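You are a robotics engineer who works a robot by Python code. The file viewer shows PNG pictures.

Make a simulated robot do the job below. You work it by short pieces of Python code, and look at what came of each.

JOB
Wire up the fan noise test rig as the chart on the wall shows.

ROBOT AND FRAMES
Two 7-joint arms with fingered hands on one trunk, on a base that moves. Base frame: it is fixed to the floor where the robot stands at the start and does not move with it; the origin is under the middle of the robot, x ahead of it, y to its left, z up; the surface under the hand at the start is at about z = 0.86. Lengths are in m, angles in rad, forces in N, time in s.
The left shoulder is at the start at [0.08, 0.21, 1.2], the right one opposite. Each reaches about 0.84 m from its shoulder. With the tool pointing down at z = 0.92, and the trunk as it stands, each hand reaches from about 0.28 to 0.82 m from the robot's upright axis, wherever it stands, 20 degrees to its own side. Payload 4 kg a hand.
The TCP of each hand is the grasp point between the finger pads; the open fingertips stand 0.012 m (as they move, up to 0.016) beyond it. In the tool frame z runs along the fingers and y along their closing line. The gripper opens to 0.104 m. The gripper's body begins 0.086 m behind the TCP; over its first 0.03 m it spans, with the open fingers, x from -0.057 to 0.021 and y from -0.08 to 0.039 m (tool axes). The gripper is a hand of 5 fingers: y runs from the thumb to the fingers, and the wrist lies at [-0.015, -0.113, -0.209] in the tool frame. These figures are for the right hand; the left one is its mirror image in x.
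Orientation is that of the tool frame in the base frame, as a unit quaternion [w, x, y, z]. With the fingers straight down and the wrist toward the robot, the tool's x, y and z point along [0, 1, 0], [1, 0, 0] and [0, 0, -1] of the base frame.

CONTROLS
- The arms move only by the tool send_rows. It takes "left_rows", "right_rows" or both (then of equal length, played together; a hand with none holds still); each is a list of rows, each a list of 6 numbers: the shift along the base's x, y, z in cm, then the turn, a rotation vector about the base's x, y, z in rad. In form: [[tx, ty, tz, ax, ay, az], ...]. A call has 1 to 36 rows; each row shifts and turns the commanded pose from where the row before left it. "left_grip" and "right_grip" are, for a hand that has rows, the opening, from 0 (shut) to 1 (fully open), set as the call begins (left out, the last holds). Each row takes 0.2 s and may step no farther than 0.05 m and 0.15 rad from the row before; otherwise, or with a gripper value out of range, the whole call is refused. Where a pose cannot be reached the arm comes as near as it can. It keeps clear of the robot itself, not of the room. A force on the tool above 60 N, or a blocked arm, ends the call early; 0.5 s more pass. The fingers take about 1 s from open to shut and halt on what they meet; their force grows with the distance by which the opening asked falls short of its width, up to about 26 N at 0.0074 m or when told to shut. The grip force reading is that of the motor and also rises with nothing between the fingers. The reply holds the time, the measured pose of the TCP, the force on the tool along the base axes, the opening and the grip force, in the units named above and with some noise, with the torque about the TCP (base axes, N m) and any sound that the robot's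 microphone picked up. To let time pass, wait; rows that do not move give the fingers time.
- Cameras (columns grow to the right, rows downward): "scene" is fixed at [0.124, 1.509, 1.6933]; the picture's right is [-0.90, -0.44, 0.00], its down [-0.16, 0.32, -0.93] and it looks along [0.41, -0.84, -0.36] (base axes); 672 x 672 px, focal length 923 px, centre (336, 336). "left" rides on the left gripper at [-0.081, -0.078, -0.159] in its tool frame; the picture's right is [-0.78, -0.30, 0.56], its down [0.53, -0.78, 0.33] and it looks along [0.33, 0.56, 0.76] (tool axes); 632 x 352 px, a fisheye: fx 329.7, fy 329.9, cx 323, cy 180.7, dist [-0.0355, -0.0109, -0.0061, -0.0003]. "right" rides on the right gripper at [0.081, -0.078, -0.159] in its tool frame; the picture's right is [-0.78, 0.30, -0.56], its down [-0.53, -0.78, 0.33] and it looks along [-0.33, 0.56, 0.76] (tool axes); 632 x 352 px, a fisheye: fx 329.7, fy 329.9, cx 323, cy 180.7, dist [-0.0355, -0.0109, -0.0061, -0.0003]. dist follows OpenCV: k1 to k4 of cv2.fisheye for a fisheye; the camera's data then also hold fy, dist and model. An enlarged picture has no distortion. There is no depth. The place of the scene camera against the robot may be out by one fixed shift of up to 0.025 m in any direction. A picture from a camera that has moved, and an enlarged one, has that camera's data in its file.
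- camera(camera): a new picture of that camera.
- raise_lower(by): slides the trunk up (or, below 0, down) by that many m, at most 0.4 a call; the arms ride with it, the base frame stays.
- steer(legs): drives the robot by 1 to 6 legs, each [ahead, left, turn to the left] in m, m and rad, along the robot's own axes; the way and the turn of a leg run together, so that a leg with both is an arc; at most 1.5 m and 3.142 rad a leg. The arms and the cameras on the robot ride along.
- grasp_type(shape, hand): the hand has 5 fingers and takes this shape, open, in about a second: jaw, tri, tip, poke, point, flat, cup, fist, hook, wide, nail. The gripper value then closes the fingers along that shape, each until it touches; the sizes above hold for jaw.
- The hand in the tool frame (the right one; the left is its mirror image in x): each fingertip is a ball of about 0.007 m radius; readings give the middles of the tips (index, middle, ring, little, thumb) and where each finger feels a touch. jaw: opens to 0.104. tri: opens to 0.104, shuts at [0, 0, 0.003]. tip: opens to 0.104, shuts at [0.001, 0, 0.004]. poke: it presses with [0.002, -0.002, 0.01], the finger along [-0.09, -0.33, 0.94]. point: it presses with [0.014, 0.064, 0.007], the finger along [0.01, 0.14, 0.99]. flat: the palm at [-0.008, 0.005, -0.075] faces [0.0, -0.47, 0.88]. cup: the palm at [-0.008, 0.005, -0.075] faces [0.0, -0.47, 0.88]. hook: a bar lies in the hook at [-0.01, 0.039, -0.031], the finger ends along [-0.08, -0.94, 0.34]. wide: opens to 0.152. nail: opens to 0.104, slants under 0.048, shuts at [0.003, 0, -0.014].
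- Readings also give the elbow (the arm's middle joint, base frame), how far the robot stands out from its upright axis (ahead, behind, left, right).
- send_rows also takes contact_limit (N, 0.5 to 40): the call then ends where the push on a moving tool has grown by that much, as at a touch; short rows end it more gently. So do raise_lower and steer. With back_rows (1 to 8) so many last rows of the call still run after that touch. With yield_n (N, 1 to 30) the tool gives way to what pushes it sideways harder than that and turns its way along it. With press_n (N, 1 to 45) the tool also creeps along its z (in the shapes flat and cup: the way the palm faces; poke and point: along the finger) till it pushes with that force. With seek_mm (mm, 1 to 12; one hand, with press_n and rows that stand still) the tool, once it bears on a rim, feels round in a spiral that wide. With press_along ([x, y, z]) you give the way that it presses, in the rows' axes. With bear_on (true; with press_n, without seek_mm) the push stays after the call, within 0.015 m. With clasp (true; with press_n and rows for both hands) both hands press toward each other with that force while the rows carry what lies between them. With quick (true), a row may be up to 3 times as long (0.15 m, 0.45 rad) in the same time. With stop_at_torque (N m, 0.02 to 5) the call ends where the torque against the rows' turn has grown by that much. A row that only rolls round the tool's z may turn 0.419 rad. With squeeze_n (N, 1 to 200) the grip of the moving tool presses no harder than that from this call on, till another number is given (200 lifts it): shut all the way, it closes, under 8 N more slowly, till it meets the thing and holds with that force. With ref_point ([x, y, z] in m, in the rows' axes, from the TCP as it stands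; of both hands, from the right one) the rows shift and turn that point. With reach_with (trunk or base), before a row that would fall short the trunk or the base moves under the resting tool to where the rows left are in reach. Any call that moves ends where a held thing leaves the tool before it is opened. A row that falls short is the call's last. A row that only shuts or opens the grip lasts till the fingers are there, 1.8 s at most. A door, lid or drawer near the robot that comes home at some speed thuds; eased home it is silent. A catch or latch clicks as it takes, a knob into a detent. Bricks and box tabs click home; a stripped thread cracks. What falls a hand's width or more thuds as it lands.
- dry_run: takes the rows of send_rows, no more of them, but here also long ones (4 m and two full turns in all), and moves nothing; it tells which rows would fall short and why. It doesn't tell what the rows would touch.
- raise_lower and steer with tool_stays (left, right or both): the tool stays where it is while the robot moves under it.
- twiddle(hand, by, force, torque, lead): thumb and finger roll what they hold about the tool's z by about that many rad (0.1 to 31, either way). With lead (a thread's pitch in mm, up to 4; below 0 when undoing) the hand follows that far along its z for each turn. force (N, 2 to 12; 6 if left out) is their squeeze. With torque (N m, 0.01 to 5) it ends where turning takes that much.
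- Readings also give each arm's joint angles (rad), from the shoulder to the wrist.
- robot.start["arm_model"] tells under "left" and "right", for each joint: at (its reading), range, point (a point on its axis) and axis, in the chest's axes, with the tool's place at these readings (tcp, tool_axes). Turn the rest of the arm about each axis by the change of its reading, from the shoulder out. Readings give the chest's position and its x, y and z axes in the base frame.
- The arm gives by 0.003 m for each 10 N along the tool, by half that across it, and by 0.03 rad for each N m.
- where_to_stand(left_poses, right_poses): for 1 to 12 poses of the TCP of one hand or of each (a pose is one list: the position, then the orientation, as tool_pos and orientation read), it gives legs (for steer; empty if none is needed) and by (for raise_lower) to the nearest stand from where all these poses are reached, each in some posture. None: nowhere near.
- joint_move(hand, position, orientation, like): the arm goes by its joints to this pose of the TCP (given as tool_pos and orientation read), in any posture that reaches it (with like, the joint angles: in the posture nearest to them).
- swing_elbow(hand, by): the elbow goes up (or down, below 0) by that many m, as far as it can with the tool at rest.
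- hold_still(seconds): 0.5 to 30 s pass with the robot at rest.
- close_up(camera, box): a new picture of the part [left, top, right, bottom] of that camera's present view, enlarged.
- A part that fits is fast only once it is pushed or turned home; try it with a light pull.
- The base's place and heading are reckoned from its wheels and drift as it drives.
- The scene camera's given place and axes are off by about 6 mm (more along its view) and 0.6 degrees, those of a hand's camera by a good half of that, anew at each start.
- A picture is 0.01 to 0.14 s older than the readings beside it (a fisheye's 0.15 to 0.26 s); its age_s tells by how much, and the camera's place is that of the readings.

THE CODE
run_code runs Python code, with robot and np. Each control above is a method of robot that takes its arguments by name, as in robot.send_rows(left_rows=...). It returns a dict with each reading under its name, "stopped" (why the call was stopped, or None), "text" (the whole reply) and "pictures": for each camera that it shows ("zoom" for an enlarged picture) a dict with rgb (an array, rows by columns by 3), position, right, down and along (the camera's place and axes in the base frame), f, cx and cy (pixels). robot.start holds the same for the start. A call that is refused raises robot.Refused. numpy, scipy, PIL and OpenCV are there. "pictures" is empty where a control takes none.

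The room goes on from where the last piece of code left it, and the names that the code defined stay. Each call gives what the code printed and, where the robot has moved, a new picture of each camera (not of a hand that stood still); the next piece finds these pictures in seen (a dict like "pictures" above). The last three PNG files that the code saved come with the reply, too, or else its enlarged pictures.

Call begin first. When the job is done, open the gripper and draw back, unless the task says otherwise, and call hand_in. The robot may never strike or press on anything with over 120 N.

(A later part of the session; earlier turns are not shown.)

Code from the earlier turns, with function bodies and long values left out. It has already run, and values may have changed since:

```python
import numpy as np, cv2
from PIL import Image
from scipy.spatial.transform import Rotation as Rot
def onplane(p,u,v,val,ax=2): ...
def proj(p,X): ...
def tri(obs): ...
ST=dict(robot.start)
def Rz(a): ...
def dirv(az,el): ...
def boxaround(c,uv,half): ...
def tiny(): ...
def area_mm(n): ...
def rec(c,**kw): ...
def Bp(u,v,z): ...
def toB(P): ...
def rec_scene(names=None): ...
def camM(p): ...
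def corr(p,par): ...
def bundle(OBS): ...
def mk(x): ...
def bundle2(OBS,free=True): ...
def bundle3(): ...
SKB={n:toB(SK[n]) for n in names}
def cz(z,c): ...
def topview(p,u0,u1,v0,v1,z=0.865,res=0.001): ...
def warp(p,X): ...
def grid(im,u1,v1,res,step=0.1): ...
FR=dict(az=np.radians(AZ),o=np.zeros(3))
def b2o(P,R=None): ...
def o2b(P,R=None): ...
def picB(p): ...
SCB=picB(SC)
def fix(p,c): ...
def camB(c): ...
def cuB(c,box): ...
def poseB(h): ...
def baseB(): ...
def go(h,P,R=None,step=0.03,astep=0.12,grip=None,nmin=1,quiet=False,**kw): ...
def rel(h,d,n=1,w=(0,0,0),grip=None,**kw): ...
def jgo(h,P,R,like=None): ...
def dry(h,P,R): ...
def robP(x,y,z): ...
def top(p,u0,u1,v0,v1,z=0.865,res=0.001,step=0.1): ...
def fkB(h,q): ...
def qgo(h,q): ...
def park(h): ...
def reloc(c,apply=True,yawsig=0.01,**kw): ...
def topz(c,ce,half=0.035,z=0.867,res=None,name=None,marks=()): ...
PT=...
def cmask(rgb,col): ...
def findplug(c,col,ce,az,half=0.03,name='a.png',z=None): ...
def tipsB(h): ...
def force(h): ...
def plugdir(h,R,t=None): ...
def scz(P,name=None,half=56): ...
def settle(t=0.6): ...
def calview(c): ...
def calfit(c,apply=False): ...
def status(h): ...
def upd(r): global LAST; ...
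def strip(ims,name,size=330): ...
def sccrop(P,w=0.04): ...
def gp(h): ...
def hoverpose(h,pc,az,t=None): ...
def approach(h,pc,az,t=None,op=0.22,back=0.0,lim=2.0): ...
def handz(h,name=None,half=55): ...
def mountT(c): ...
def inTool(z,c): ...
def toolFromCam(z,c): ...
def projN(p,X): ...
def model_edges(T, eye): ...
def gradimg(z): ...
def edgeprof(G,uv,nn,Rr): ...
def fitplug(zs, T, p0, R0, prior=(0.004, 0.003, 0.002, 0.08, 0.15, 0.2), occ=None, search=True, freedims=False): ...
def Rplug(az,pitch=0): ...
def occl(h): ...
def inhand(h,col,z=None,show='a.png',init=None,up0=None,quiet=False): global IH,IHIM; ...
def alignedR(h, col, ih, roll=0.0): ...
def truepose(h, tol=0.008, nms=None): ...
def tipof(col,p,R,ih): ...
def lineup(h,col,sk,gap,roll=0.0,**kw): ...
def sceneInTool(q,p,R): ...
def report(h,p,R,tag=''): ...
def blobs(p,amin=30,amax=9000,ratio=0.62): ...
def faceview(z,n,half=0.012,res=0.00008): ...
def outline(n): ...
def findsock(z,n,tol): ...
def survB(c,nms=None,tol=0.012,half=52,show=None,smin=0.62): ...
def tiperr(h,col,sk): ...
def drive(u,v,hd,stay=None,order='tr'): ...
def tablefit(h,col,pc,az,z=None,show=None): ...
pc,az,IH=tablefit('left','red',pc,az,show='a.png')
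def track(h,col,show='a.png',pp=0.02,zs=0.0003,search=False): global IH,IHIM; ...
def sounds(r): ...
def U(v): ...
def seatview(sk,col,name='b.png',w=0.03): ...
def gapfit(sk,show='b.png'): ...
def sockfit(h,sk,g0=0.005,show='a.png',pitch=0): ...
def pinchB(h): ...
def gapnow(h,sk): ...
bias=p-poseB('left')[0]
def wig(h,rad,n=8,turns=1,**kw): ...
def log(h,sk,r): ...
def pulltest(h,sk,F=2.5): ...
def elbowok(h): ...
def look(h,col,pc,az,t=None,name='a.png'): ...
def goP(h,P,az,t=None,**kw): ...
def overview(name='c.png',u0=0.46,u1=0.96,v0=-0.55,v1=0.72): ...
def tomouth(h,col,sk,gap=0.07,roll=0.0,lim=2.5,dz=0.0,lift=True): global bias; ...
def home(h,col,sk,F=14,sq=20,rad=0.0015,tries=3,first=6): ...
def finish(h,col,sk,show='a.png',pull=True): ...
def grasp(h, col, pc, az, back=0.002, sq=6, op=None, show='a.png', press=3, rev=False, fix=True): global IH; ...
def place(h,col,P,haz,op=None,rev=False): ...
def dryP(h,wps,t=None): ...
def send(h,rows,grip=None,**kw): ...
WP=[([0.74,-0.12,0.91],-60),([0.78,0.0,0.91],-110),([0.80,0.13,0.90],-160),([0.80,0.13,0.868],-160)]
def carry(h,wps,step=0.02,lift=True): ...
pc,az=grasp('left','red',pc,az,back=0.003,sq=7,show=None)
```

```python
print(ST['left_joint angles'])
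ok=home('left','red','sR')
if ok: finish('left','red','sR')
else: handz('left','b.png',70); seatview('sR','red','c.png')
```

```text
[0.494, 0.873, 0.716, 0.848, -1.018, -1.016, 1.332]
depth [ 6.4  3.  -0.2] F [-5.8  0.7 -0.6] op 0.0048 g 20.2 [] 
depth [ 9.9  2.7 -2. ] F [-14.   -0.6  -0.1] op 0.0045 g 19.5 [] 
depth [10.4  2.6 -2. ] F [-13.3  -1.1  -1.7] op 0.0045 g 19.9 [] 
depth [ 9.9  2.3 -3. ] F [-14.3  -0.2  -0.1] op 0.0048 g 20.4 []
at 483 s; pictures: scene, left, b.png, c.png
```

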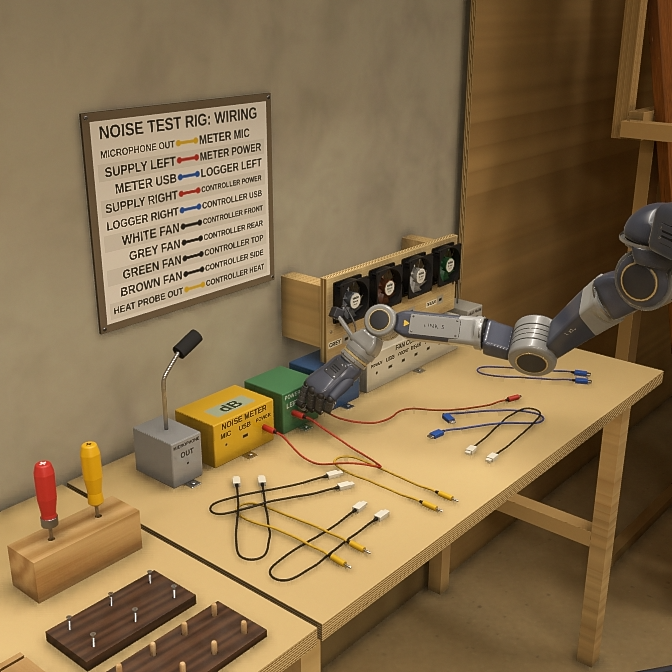

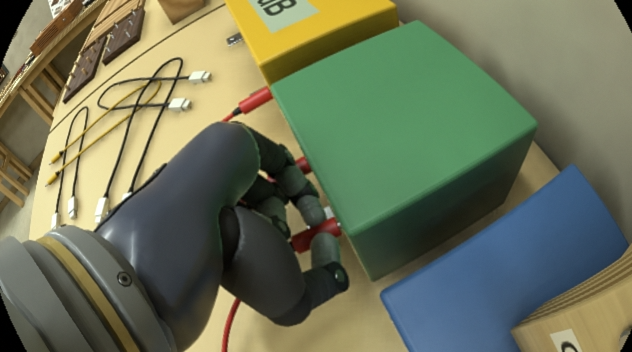

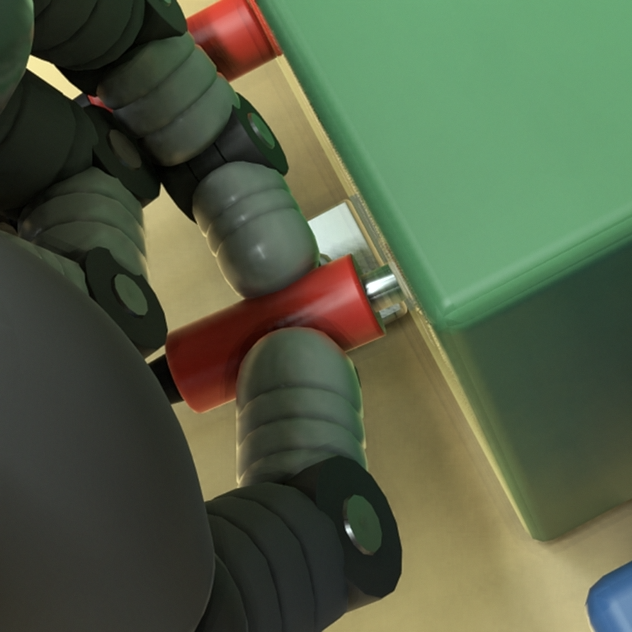

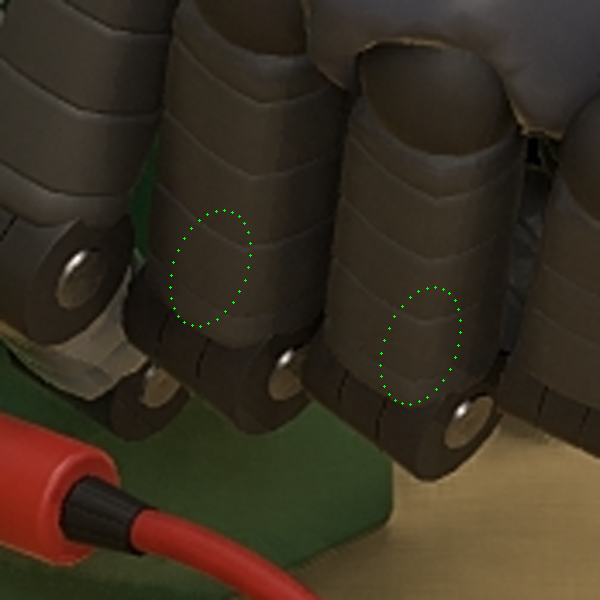

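```python
status('left'); print(((pinchB('left')+bias-SKB['sR'])*1000).round(1))
r=rel('left',[0,-0.001,0.004],n=4,press_n=10,press_along=U([1,0,0])); log('left','sR',r)
ok=any('snap' in s for s in sounds(r)) or home('left','red','sR',first=0,tries=1)
print(((pinchB('left')+bias-SKB['sR'])*1000).round(1))
if ok: finish('left','red','sR')
else: handz('left','b.png',70); seatview('sR','red','c.png')
```

```text
left open 0.0048 grip 20.4 tips [-0.0038, 0.0079, -0.0128] [-0.0046, -0.0121, -0.0153] touch [[-0.0038, 0.0038, -0.0106], None, None, None, [-0.0036, -0.0063, -0.0116]] F [-14.3  -0.2  -0.1]
[-15.5   2.6  -0.6]
[-10.3   2.1   1.8] F [-9.6  0.5 -5.1] op 0.0044 g 19.8 [] 
depth [14.8  2.9 -0.3] F [-13.2  -0.7  -3.6] op 0.0044 g 20.2 [] 
[-10.6   3.1   2.2]
at 489 s; pictures: scene, b.png, c.png
```

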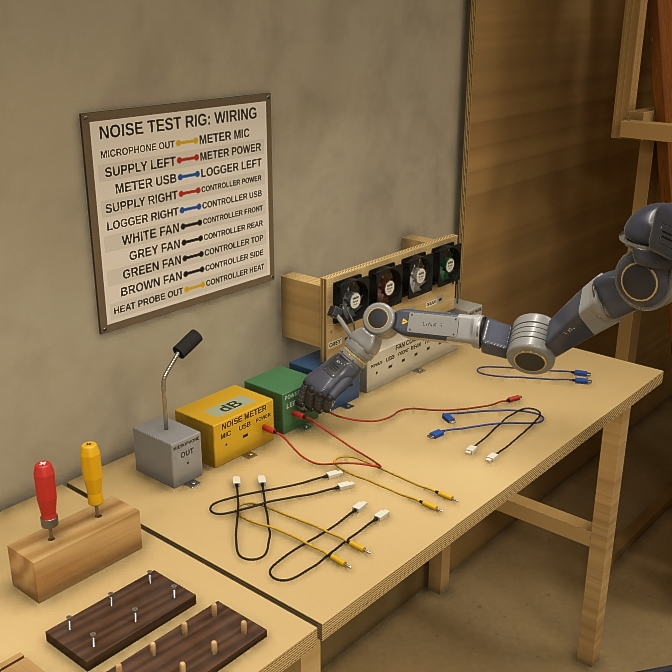

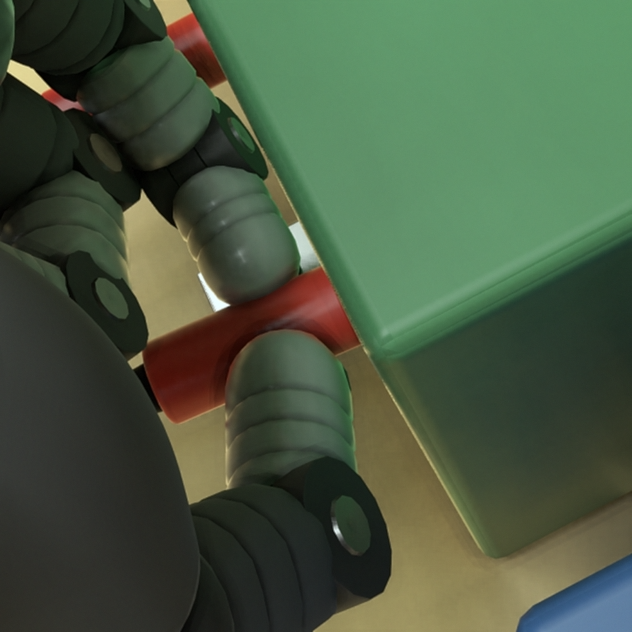

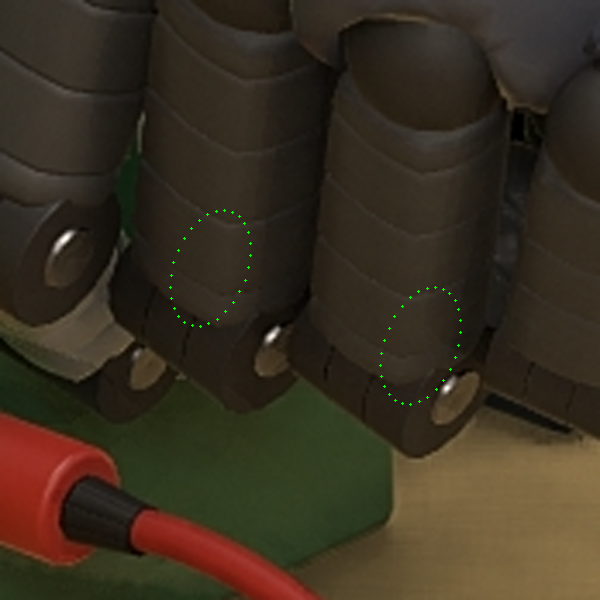

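```python
print(r['text'][-300:])
r=rel('left',[0,-0.001,-0.001],n=1)
g=finish('left','red','sR'); handz('left','b.png',70);
```

```text
he tool's z of: [2.443, -0.698]
trunk travel left (down, up): [-0.631, 0.209]
robot x, y, heading: [0.1301, -0.132, -0.869]
stands out: [0.476, 0.274, 0.756, 0.324]
chest position: [0.1163, -0.1167, 1.2589]
chest axes: [[0.6472, -0.7621, 0.0165], [0.7622, 0.6473, -0.0012], [-0.0097, 0.0133, 0.9999]]
pull [-11.1   0.6   2.5] [ 3.4  2.4 -4. ] []
sR gap mm -0.1 score 3.2
at 498 s; pictures: scene, left, a.png, b.png
```

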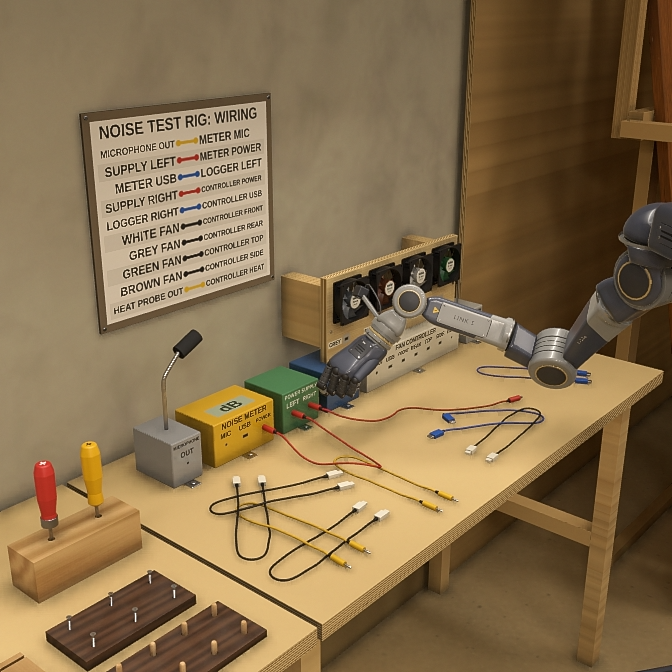

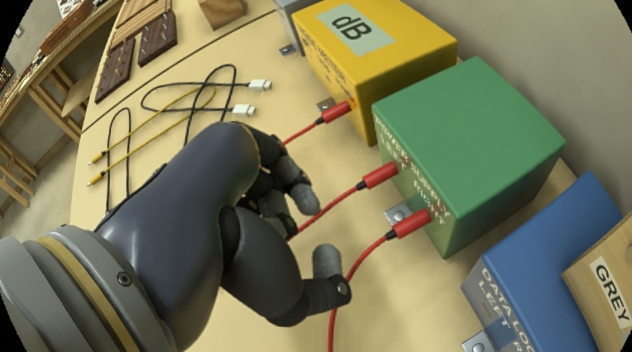

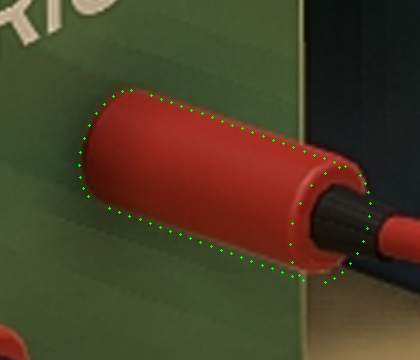

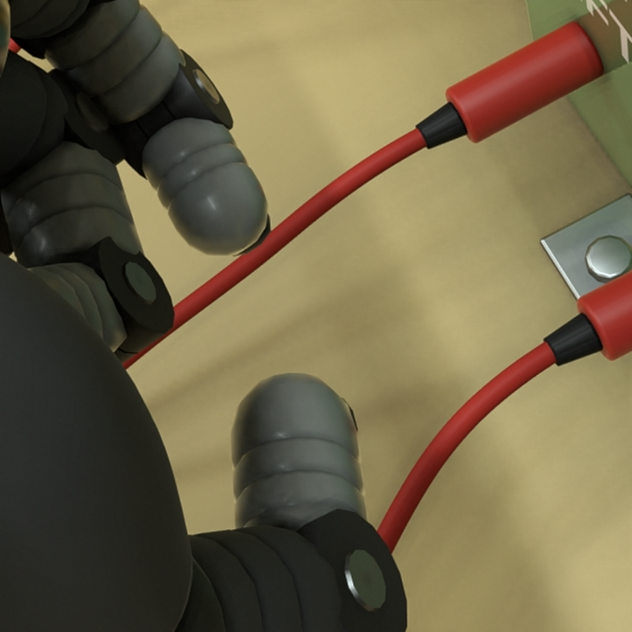

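```python
goP('left',[0.74,-0.05,0.97],0,t=28); settle()
z=cuB('scene',[318,255,398,335]); im=z['rgb'].copy()
def box3(im,z,lo,hi,colr):
    lo=np.array(lo);hi=np.array(hi)
    for ax in range(3):
        o=[i for i in range(3) if i!=ax]
        for s1 in(0,1):
            for s2 in(0,1):
                a=lo.copy();a[o[0]]=(hi if s1 else lo)[o[0]];a[o[1]]=(hi if s2 else lo)[o[1]];b=a.copy();b[ax]=hi[ax]
                cv2.line(im,tuple(int(t) for t in proj(z,a)),tuple(int(t) for t in proj(z,b)),colr,1)
Image.fromarray(im).save('a.png'); zf=z
p,R=poseB('left'); cp=p+R@np.array([-0.081,-0.078,-0.159]); q=sccrop(cp,0.04); im=q['rgb'].copy()
for i in range(-3,4):
    for j in range(-3,4):
        u=proj(q,cp+[0.01*i,0,0.01*j]); cv2.circle(im,(int(u[0]),int(u[1])),4 if i==j==0 else 2,(0,255,0),-1)
Image.fromarray(im).save('b.png')
L=camB('left'); zl=cuB('left',boxaround('left',proj(L,[0.95,0.06,1.03]),110)); Image.fromarray(zl['rgb']).save('c.png')
```

```text
at 501 s; pictures: scene, left, a.png, b.png, c.png
```

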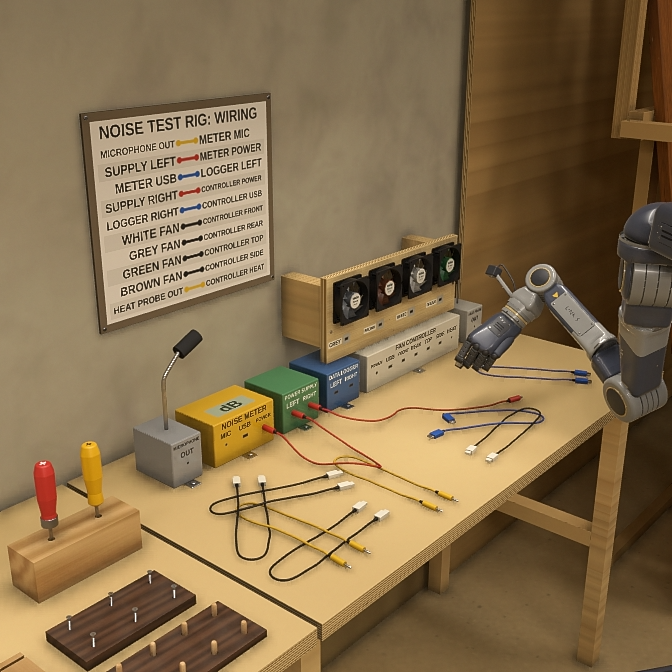

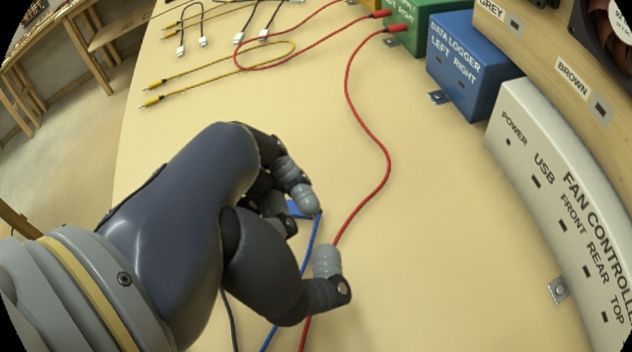

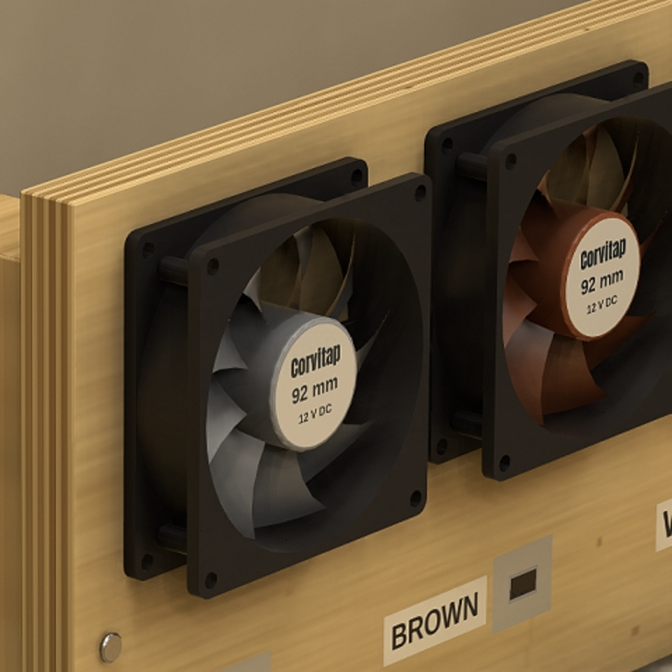

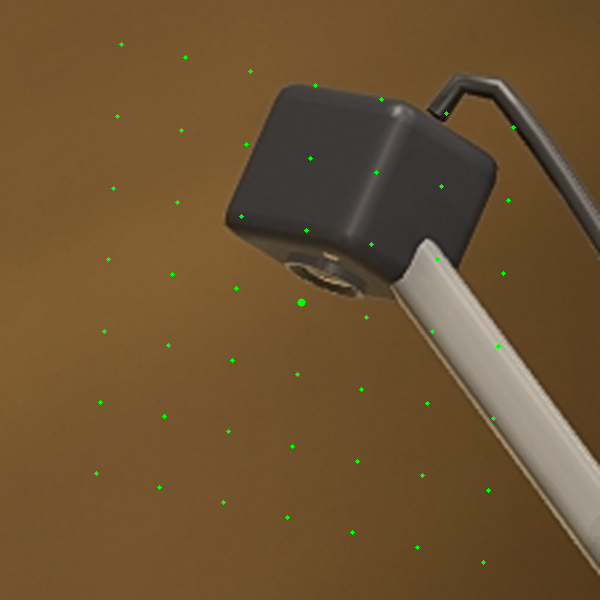

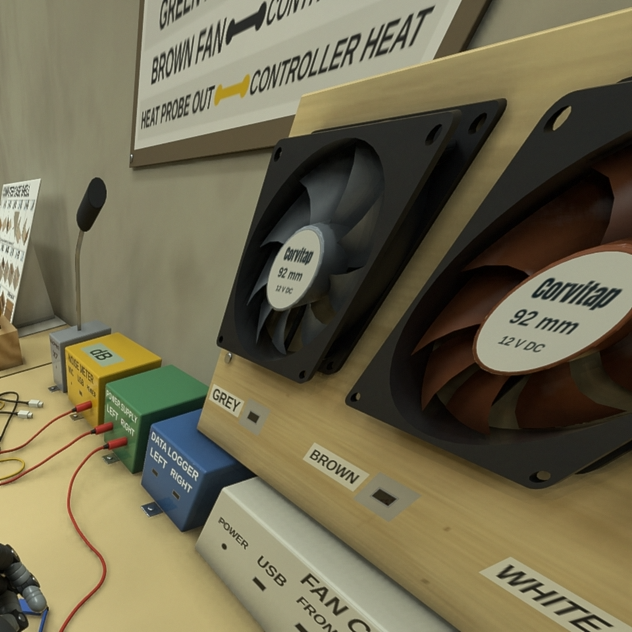

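```python
for a_,b_ in [((213,265),(278,154)),((421,192),(434,133)),((417,498),(303,374)),((210,580),(221,339))]: print(tri([(zf,*a_),(zl,*b_)]))
print('mic head',tri([(SCB,187,343),(zl,91,204)]),'end',tri([(SCB,194,334),(zl,98,190)]))
print('ctl top',onplane(zl,225,488,0.9407,0),'logger top',onplane(zl,205,479,0.9407,0))
TILT=27
pc,az=look('left','red',[0.69,-0.16],-95); print(ST['left_joint angles'])
```

```text
(array([0.9502, 0.1037, 1.1272]), [0.00018013209654491632, 0.00018013209654555505])
(array([0.9499, 0.0216, 1.1275]), [3.5990786213140896e-05, 3.5990786212896e-05])
(array([0.95  , 0.0211, 1.0449]), [0.00012937751164120688, 0.0001293775116409919])
(array([0.9504, 0.1039, 1.0446]), [5.739088867168545e-06, 5.739088867446009e-06])
mic head (array([0.9965, 0.4908, 1.1022]), [0.00024048251549230401, 0.00024048251549222853]) end (array([0.9987, 0.4712, 1.1134]), [0.0003971460917234772, 0.0003971460917235289])
ctl top [0.9407 0.0287 0.953 ] logger top [0.9407 0.0552 0.9455]
red centre [ 0.6739 -0.1461] az -108.5 len 0.0291 wid 0.0126
[-0.403, -0.037, 0.85, 1.967, 0.353, -1.239, 0.264]
at 505 s; pictures: scene, left, a.png
```

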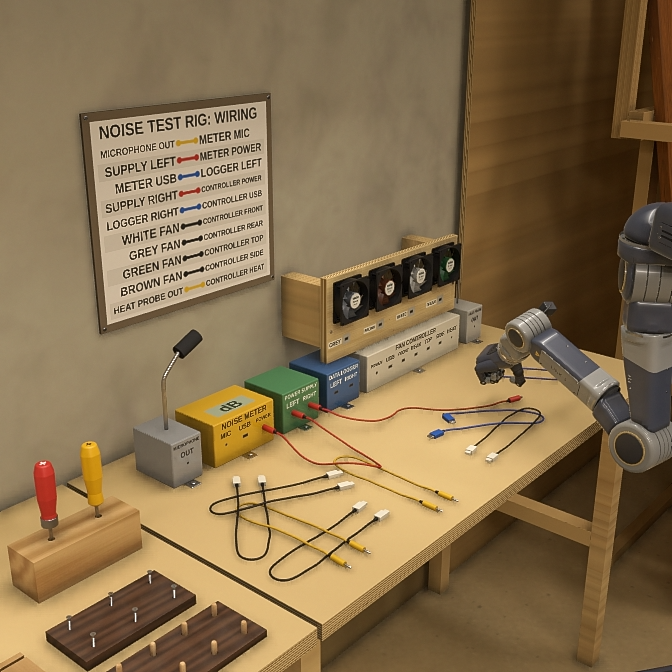

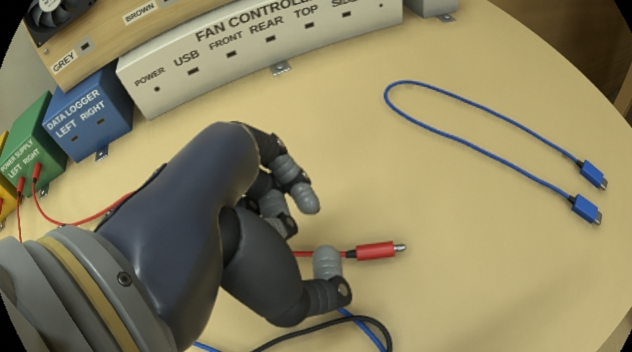

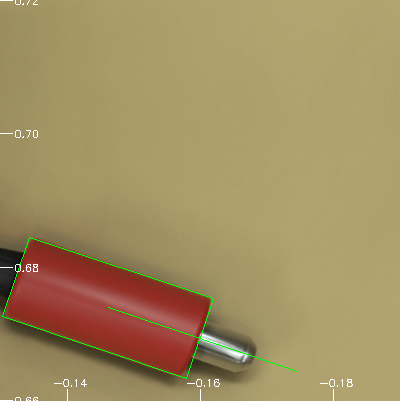

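```python
def wig(h,rad,n=8,turns=1,rz=None,**kw):
    a=np.linspace(0,2*np.pi*turns,n*turns+1); P=np.r_[[[0,0,0]],np.c_[0*a,rad*np.sin(a),(rz or rad)*np.cos(a)],[[0,0,0]]]; M=Rz(FR['az'])
    rows=[list(map(float,list(M@d*100)+[0,0,0])) for d in np.diff(P,axis=0)]
    return send(h,rows,**kw)
def depthnow(h,col,sk):
    z=handz(h); zt=inTool(z,h)
    p,R,ims,info=fitplug([zt],PT[col],IH[0]-0.002*IH[1][:,0],IH[1],prior=(0.004,0.003,0.0005,0.02,0.02,0.2),occ=occl(h))
    pt,Rt=toolFromCam(z,h); P=(pt+poseB(h)[0]+bias)/2+Rt@p-SKB[sk]
    global DIM; DIM=ims[0][100:530,100:530]
    return -P[0]*1000,info['inl']
def home(h,col,sk,F=14,sq=20,rad=0.0015,rz=0.002,tries=2,first=6,up=0.0015):
    snapped=False; kw=dict(press_along=U([1,0,0]))
    def lg(r):
        g,inl=depthnow(h,col,sk)
        print('pinch',((pinchB(h)+bias-SKB[sk])*1000).round(1),'gap %.1f (%.2f)'%(g,inl),'F',force(h).round(1),'op',r[h+'_opening'],'g',r[h+'_grip_force'],sounds(r),r['stopped'] or ''); return any('snap' in s or 'click' in s for s in sounds(r)) or (g<1.0 and inl>0.75)
    if first:
        rel(h,[0,0,up],n=1,grip=0.0,squeeze_n=sq)
        r=wig(h,0.001,n=6,press_n=first,grip=0.0,squeeze_n=sq,**kw); snapped|=lg(r)
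    for k in range(tries):
        if snapped: break
        e=(pinchB(h)+bias-SKB[sk]); f=force(h); dv_=np.clip(-e[1]*0.6,-0.002,0.002); dz=np.clip((ZP[col]-e[2])*0.6,-0.002,0.002)
        rel(h,[0,dv_,dz],n=1)
        r=wig(h,rad,rz=rz,press_n=F,grip=0.0,squeeze_n=sq,**kw); snapped|=lg(r)
    return snapped
ZP=dict(red=0.002,yellow=0.003,blue=0.002,white=0.002)
pc,az=grasp('left','red',pc,az,back=0.004,sq=7,show=None)
if carry('left',[([0.71,-0.11,0.905],-60),([0.78,-0.03,0.905],-10)]):
    tomouth('left','red','cPOW',lift=False); Image.fromarray(IHIM).save('a.png'); handz('left','b.png',70)
```

```text
tips mid [ 0.6749 -0.142   0.8693] want [ 0.6752 -0.1423  0.8683]
tablefit [ 0.6731 -0.1449  0.8671] -109.1 inl 0.91 rel. pinch mm [ 2.6 -0.7 -2.6]
left open 0.0073 grip 6.9 tips [-0.0041, 0.0093, -0.0137] [-0.003, -0.0124, -0.0166] touch [[-0.0016, 0.0072, -0.0121], None, None, None, [-0.0027, -0.008, -0.0129]] F [-0.5  0.4  3. ]
tablefit [ 0.6737 -0.146   0.8672] -115.2 inl 0.88 rel. pinch mm [ 2.4  0.3 -1.4]
 front (fwd,left,up) mm [16.4 -1.5 -1.4] yaw -6.4 pitch -0.2 roll 0.5
carried, opening 0.0073
track inl 0.93 front (fwd,left,up) mm [16.3 -2.  -1.7] yaw -8.1 pitch -0.2 roll 0.5
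truepose ['lL', 'lR', 'cPOW', 'cUSB'] shift mm [ 0.1 -0.6 -1.4] vs tcp reading [ 0.3 -1.4 -1.5] maxres 0.16
tip-socket mm [-68.5  -5.5  -1.1] axis [ 1.    -0.032 -0.001] open 0.0073
at mouth [ 2.9 -0.6 -2.3] [-1.6  0.   0.2] []
at 526 s; pictures: scene, left, a.png, b.png
```

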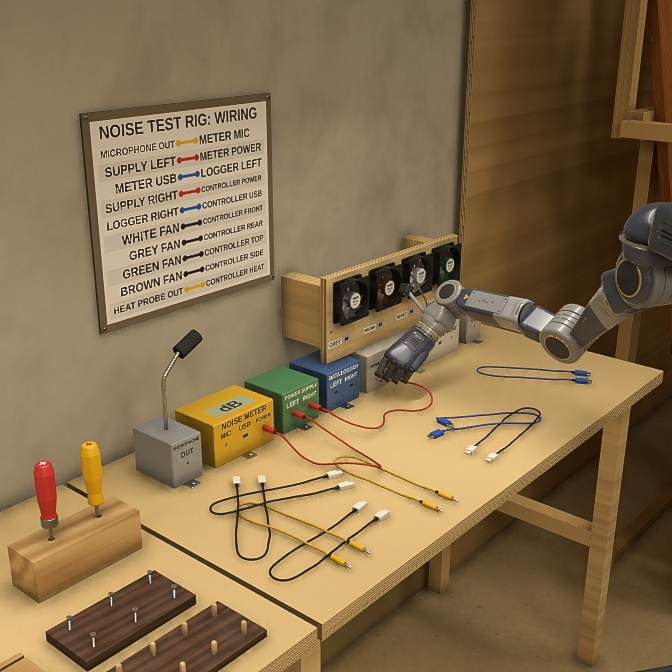

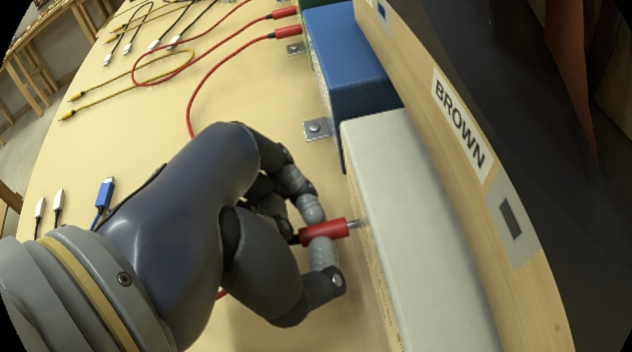

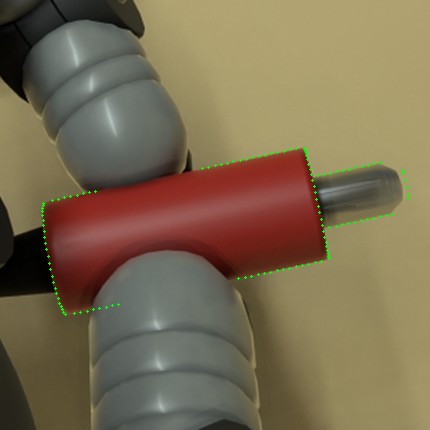

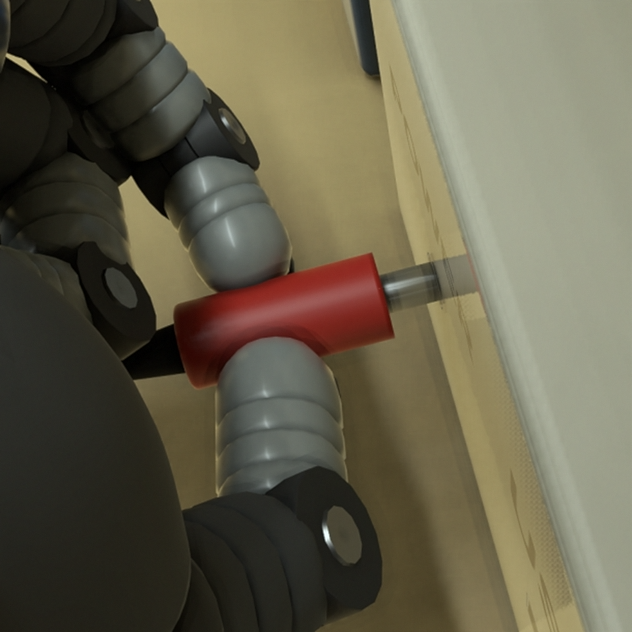

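```python
ok=home('left','red','cPOW')
if ok: finish('left','red','cPOW')
else: handz('left','b.png',70); seatview('cPOW','red','c.png')
```

```text
pinch [-21.8   0.    2.2] gap 6.2 (0.92) F [-5.  -2.2 -0.6] op 0.0057 g 19.9 [] 
pinch [-14.8  -1.1   1.8] gap 0.2 (0.85) F [-11.6  -1.1  -0.5] op 0.005 g 19.5 ['heard: snap'] 
pull [-16.4  -0.4   0.9] [ 2.9 -3.  -2. ] []
cPOW gap mm 0.2 score 3.2
at 540 s; pictures: scene, left, a.png
```

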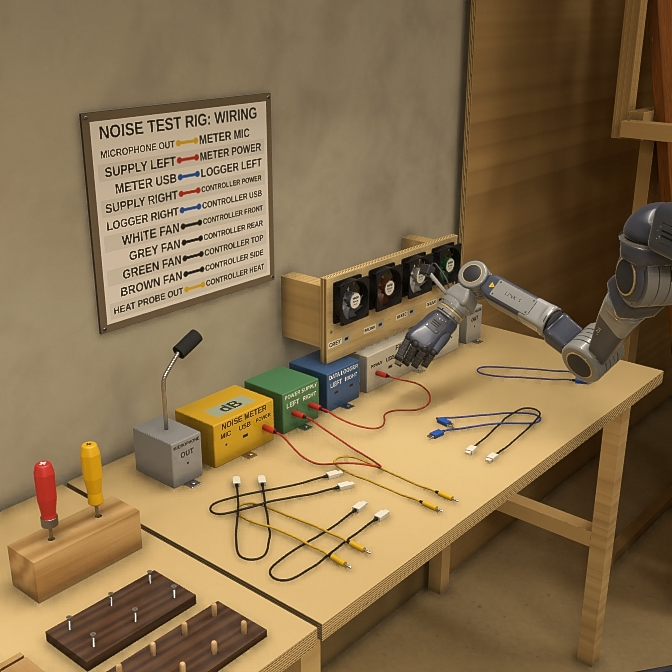

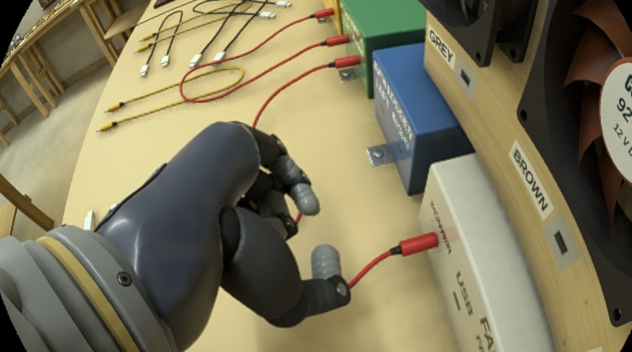

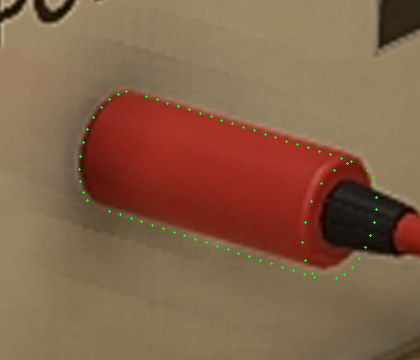

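```python
TILT=15
dryP('left',[([0.72,-0.15,0.97],-60),([0.65,-0.30,0.93],-154),([0.606,-0.339,0.868],-154),([0.65,-0.25,0.9],-90),([0.72,-0.1,0.9],-20),([0.78,0.08,0.9],0)])
goP('left',[0.72,-0.15,0.97],-60); goP('left',[0.66,-0.28,0.95],-140)
pc,az=look('left','blue',[0.606,-0.339],-154); print(ST['left_joint angles'])
L=camB('left'); zb=cuB('left',boxaround('left',proj(L,pc),53)); Image.fromarray(zb['rgb']).save('b.png')
qb=sccrop(pc,0.03); Image.fromarray(qb['rgb']).save('c.png')
```

```text
22 every row is in reach
go: off by [ 0.0005 -0.0048  0.0034] 0.005
blue centre [ 0.6092 -0.3422] az -152.5 len 0.0289 wid 0.0192
[-0.258, 0.45, 0.398, 1.503, 0.375, -1.518, -0.485]
at 547 s; pictures: scene, left, a.png, b.png, c.png
```

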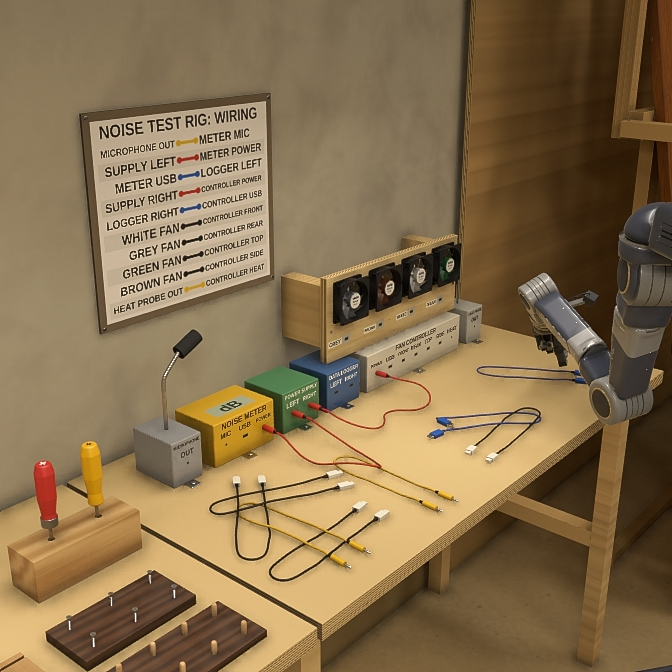

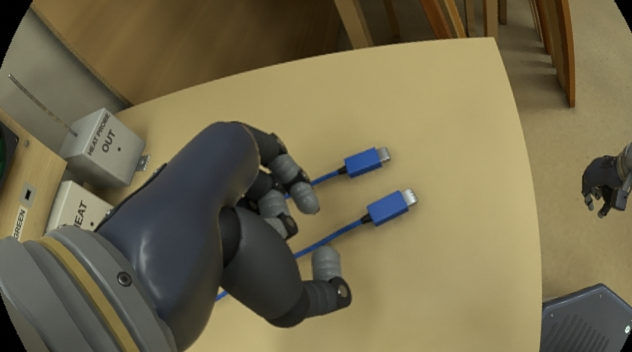

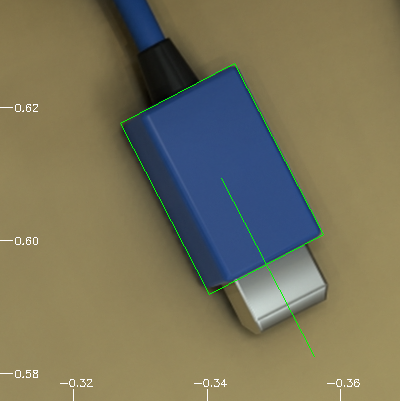

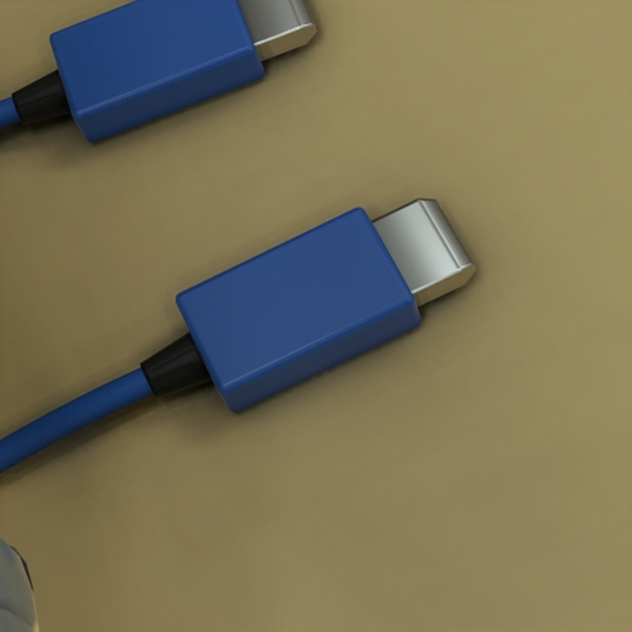

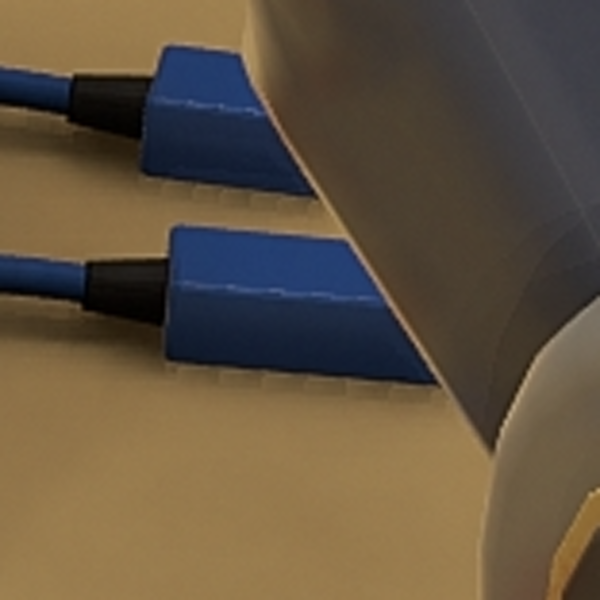

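```python
PT['blue'].update(pin=0.0105,taper=0.002)
p,R,ims,info=fitplug([zb],PT['blue'],pc+0.014*dirv(az,0),Rplug(az),prior=(0.004,0.004,0.0001,0.005,0.005,0.2),freedims=True); print(p,info['T'],info['inl'],info['x'])
Image.fromarray(ims[0][130:480,130:520]).save('a.png')
```

```text
[ 0.5967 -0.3483  0.865 ] {'L': np.float64(0.028170858863360047), 'w': np.float64(0.016046569930763716), 'h': np.float64(0.00791675476063218), 'pin': np.float64(0.009360203813652324), 'pw': np.float64(0.011838247429240032), 'ph': np.float64(0.004297768415493327), 'rnd': False, 'taper': 0.002} 0.9910714285714286 [-0.     -0.0004 -0.      0.0009  0.0006 -0.009 ]
at 547 s; pictures: a.png
```

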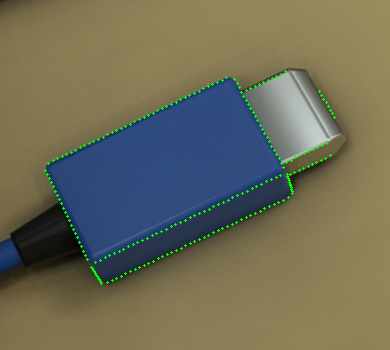

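```python
PT['blue'].update(pin=0.0097)
rel('left',[0,0.06,0.05],n=3)
drive(0.16,-0.23,-35,stay='left'); settle(); TILT=27
WP=[([0.70,-0.41,0.91],-90),([0.81,-0.35,0.925],-20),([0.83,-0.12,0.93],10),([0.83,0.0865,0.93],0)]
dryP('left',[([0.629,-0.38,0.868],-158)]+WP+[([0.928,0.0865,0.903],0)])
pc,az=look('left','blue',[0.632,-0.384],-158); print(ST['left_joint angles'])
pc,az=grasp('left','blue',pc,az,back=0.003,sq=8,show='b.png'); print(tipsB('left'))
```

```text
base [  0.1573  -0.2316 -35.5355] None
16 every row is in reach
blue centre [ 0.6316 -0.381 ] az -159.0 len 0.0292 wid 0.0189
[0.201, 0.49, 0.262, 1.367, 0.681, -1.773, -0.668]
tips mid [ 0.6335 -0.3802  0.8735] want [ 0.6344 -0.3799  0.8683]
tablefit [ 0.6321 -0.3805  0.865 ] -159.2 inl 0.87 rel. pinch mm [ 1.3 -1.1 -9. ]
left open 0.0109 grip 7.9 tips [-0.0026, 0.0119, -0.0131] [-0.0026, -0.0149, -0.0153] touch [[-0.0002, 0.0077, -0.0078], None, None, None, [-0.0002, -0.0091, -0.0073]] F [ 0.1 -0.6  3.4]
tablefit [ 0.6348 -0.3828  0.8653] -155.7 inl 0.79 rel. pinch mm [ 1.4  1.2 -9. ]
 front (fwd,left,up) mm [15.4  2.  -9. ] yaw 3.2 pitch -0.1 roll 0.1
(array([ 0.6383, -0.392 ,  0.8718]), array([ 0.6296, -0.3666,  0.8737]))
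at 563 s; pictures: scene, right, left, a.png, b.png
```

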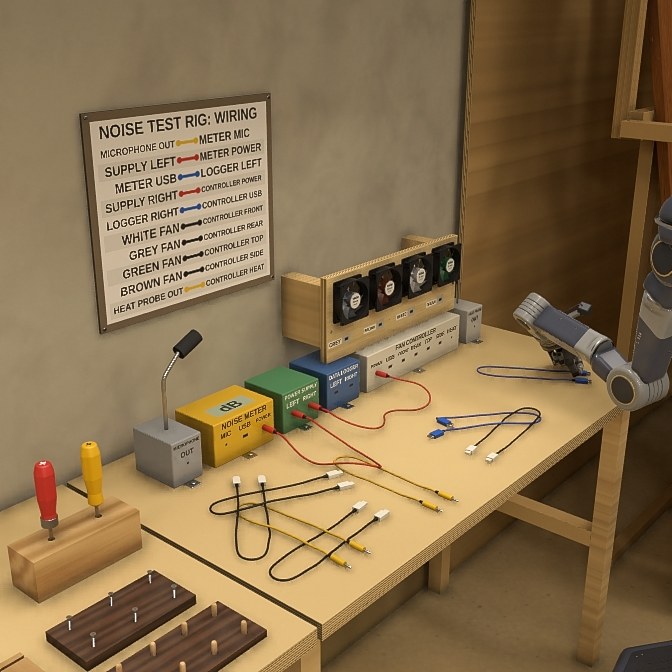

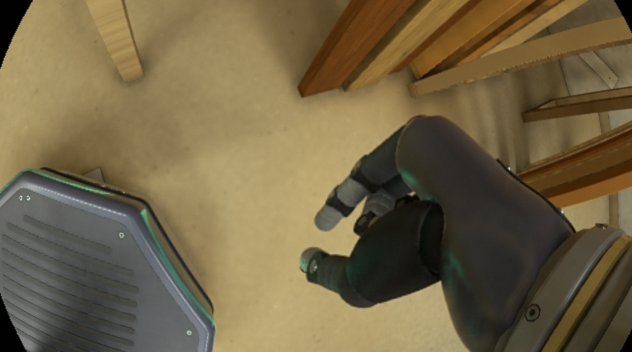

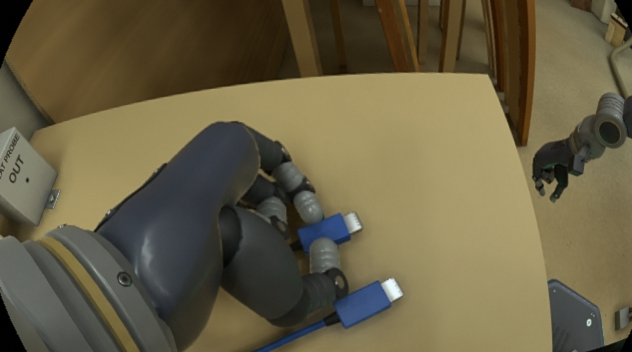

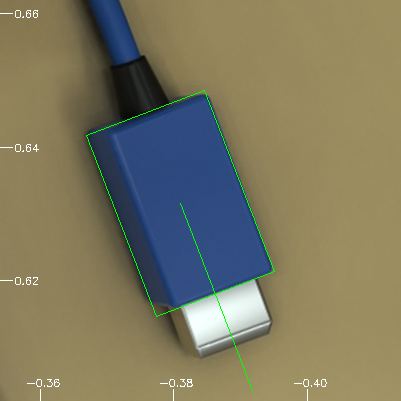

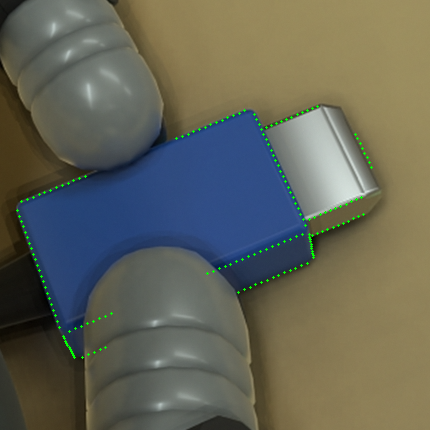

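```python
rel('left',[0,0,0.003],n=1); goP('left',[0.645,-0.425,0.876],-135,step=0.01); status('left')
rel('left',[0,0,-0.003],n=2); rel('left',[0,0,0],n=4,grip=0.25); settle(0.5)
pc,az,_=tablefit('left','blue',pinchB('left'),-135); rel('left',[0,0,0.012],n=2)
pc,az=grasp('left','blue',pc,az,back=0.003,sq=8,show='b.png'); print(tipsB('left'))
```

```text
left open 0.0101 grip 3.9 tips [-0.0026, 0.0119, -0.0131] [-0.0021, -0.0147, -0.0154] touch [[-0.0001, 0.007, -0.0076], None, None, None, [0.0011, -0.0097, -0.0086]] F [-0.1  0.2 -0.6]
tablefit [ 0.6461 -0.424   0.8651] -134.1 inl 0.93 rel. pinch mm [ 1.3  0.6 -7.9]
tips mid [ 0.6484 -0.4203  0.869 ] want [ 0.6482 -0.4218  0.8683]
tablefit [ 0.647  -0.4257  0.8653] -134.2 inl 0.93 rel. pinch mm [ 5.7  1.5 -4.4]
left open 0.0112 grip 8.1 tips [-0.0029, 0.0117, -0.0142] [-0.0036, -0.0148, -0.0142] touch [[-0.0005, 0.0083, -0.01], None, None, None, [-0.0025, -0.0092, -0.0127]] F [ 0.7 -0.   3.7]
tablefit [ 0.6466 -0.4255  0.8654] -134.2 inl 0.90 rel. pinch mm [ 6.   1.1 -4. ]
 front (fwd,left,up) mm [20.   1.  -4.1] yaw -0.3 pitch -0.4 roll -0.3
(array([ 0.6565, -0.429 ,  0.8686]), array([ 0.637 , -0.4111,  0.8688]))
at 580 s; pictures: scene, left, b.png
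```

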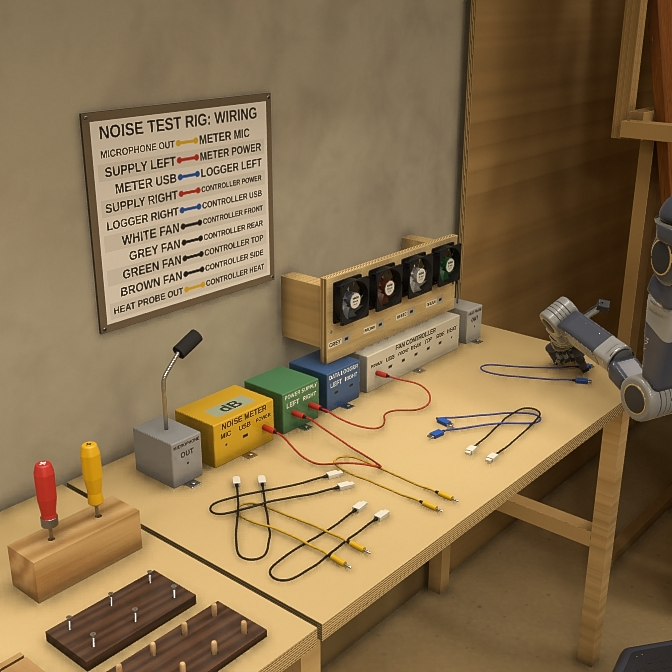

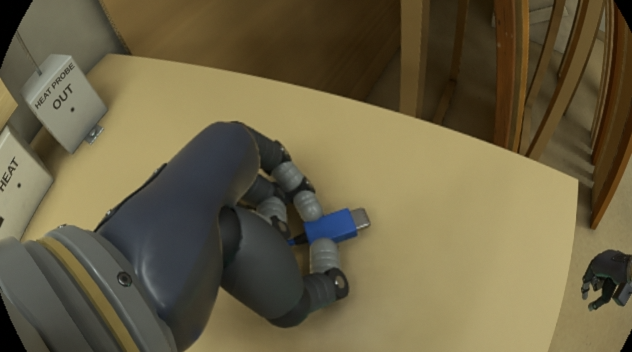

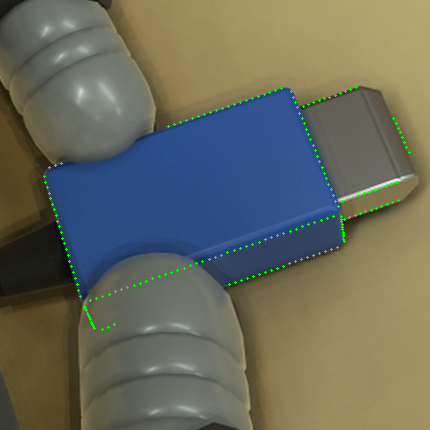

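```python
def track(h,col,show='a.png',pp=None,zs=0.0003,search=False):
    global IH,IHIM
    pp=pp or (0.02 if PT[col]['rnd'] else 0.06)
    z=handz(h); zt=inTool(z,h)
    p,R,ims,info=fitplug([zt],PT[col],IH[0],IH[1],prior=(0.003,0.003,zs,0.02 if PT[col]['rnd'] else 0.06,pp,0.2),occ=occl(h),search=search)
    IH=(p,R); IHIM=ims[0][100:530,100:530]; report(h,p,R,'track inl %.2f'%info['inl'])
    if show: Image.fromarray(IHIM).save(show)
def tomouth(h,col,sk,gap=0.07,roll=0.0,lim=2.5,dz=0.0,lift=False,hi=0.0,pause=False):
    # hi: measure from this much higher (to stay above other cables)
    global bias
    if lift: rel(h,[0,0,0.016],n=2)
    def lu():
        Rn=alignedR(h,col,IH,roll); go(h,SKB[sk]-[gap,0,-hi]-tipof(col,np.zeros(3),Rn,IH),Rn,step=0.015); settle(0.5); track(h,col,search=True,show=None)
    lu()
    for k in range(2):
        Rn=alignedR(h,col,IH,roll); ang=np.linalg.norm(Rot.from_matrix(Rn@poseB(h)[1].T).as_rotvec())
        if ang>0.03: lu()
        else: break
    p,R=truepose(h); bias=p-poseB(h)[0]; e=tipof(col,p,R,IH)-SKB[sk]; print('tip-socket mm',(e*1000).round(1),'axis',(R@IH[1][:,0]).round(3),'open',ST[h+'_opening'])
    if pause: return e
    if hi: rel(h,[-0.02-e[0],-e[1],-e[2]+dz],n=4); rel(h,[0.016,0,0],n=2)
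    else: rel(h,[-0.004-e[0],-e[1],-e[2]+dz],n=5)
    r=rel(h,[0.009,0,0],n=9,contact_limit=lim); print('at mouth',(tiperr(h,col,sk)+bias*1000).round(1),force(h).round(1),sounds(r))
    return r
if carry('left',WP):
    tomouth('left','blue','lR'); Image.fromarray(IHIM).save('a.png'); settle(0.5); handz('left','b.png',70)
```

```text
carried, opening 0.0111
track inl 0.89 front (fwd,left,up) mm [20.3  0.5 -3.8] yaw -0.7 pitch -0.3 roll -1.0
truepose ['lL', 'lR', 'GREY'] shift mm [ 0.6 -2.  -1.8] vs tcp reading [ 0.5 -2.4 -1.7] maxres 0.37
tip-socket mm [-69.7  -2.7  -0. ] axis [ 1.    -0.005  0.003] open 0.0111
at mouth [ 0.9 -0.7 -1.7] [-1.3  0.2 -0.4] []
at 596 s; pictures: scene, left, a.png, b.png
```

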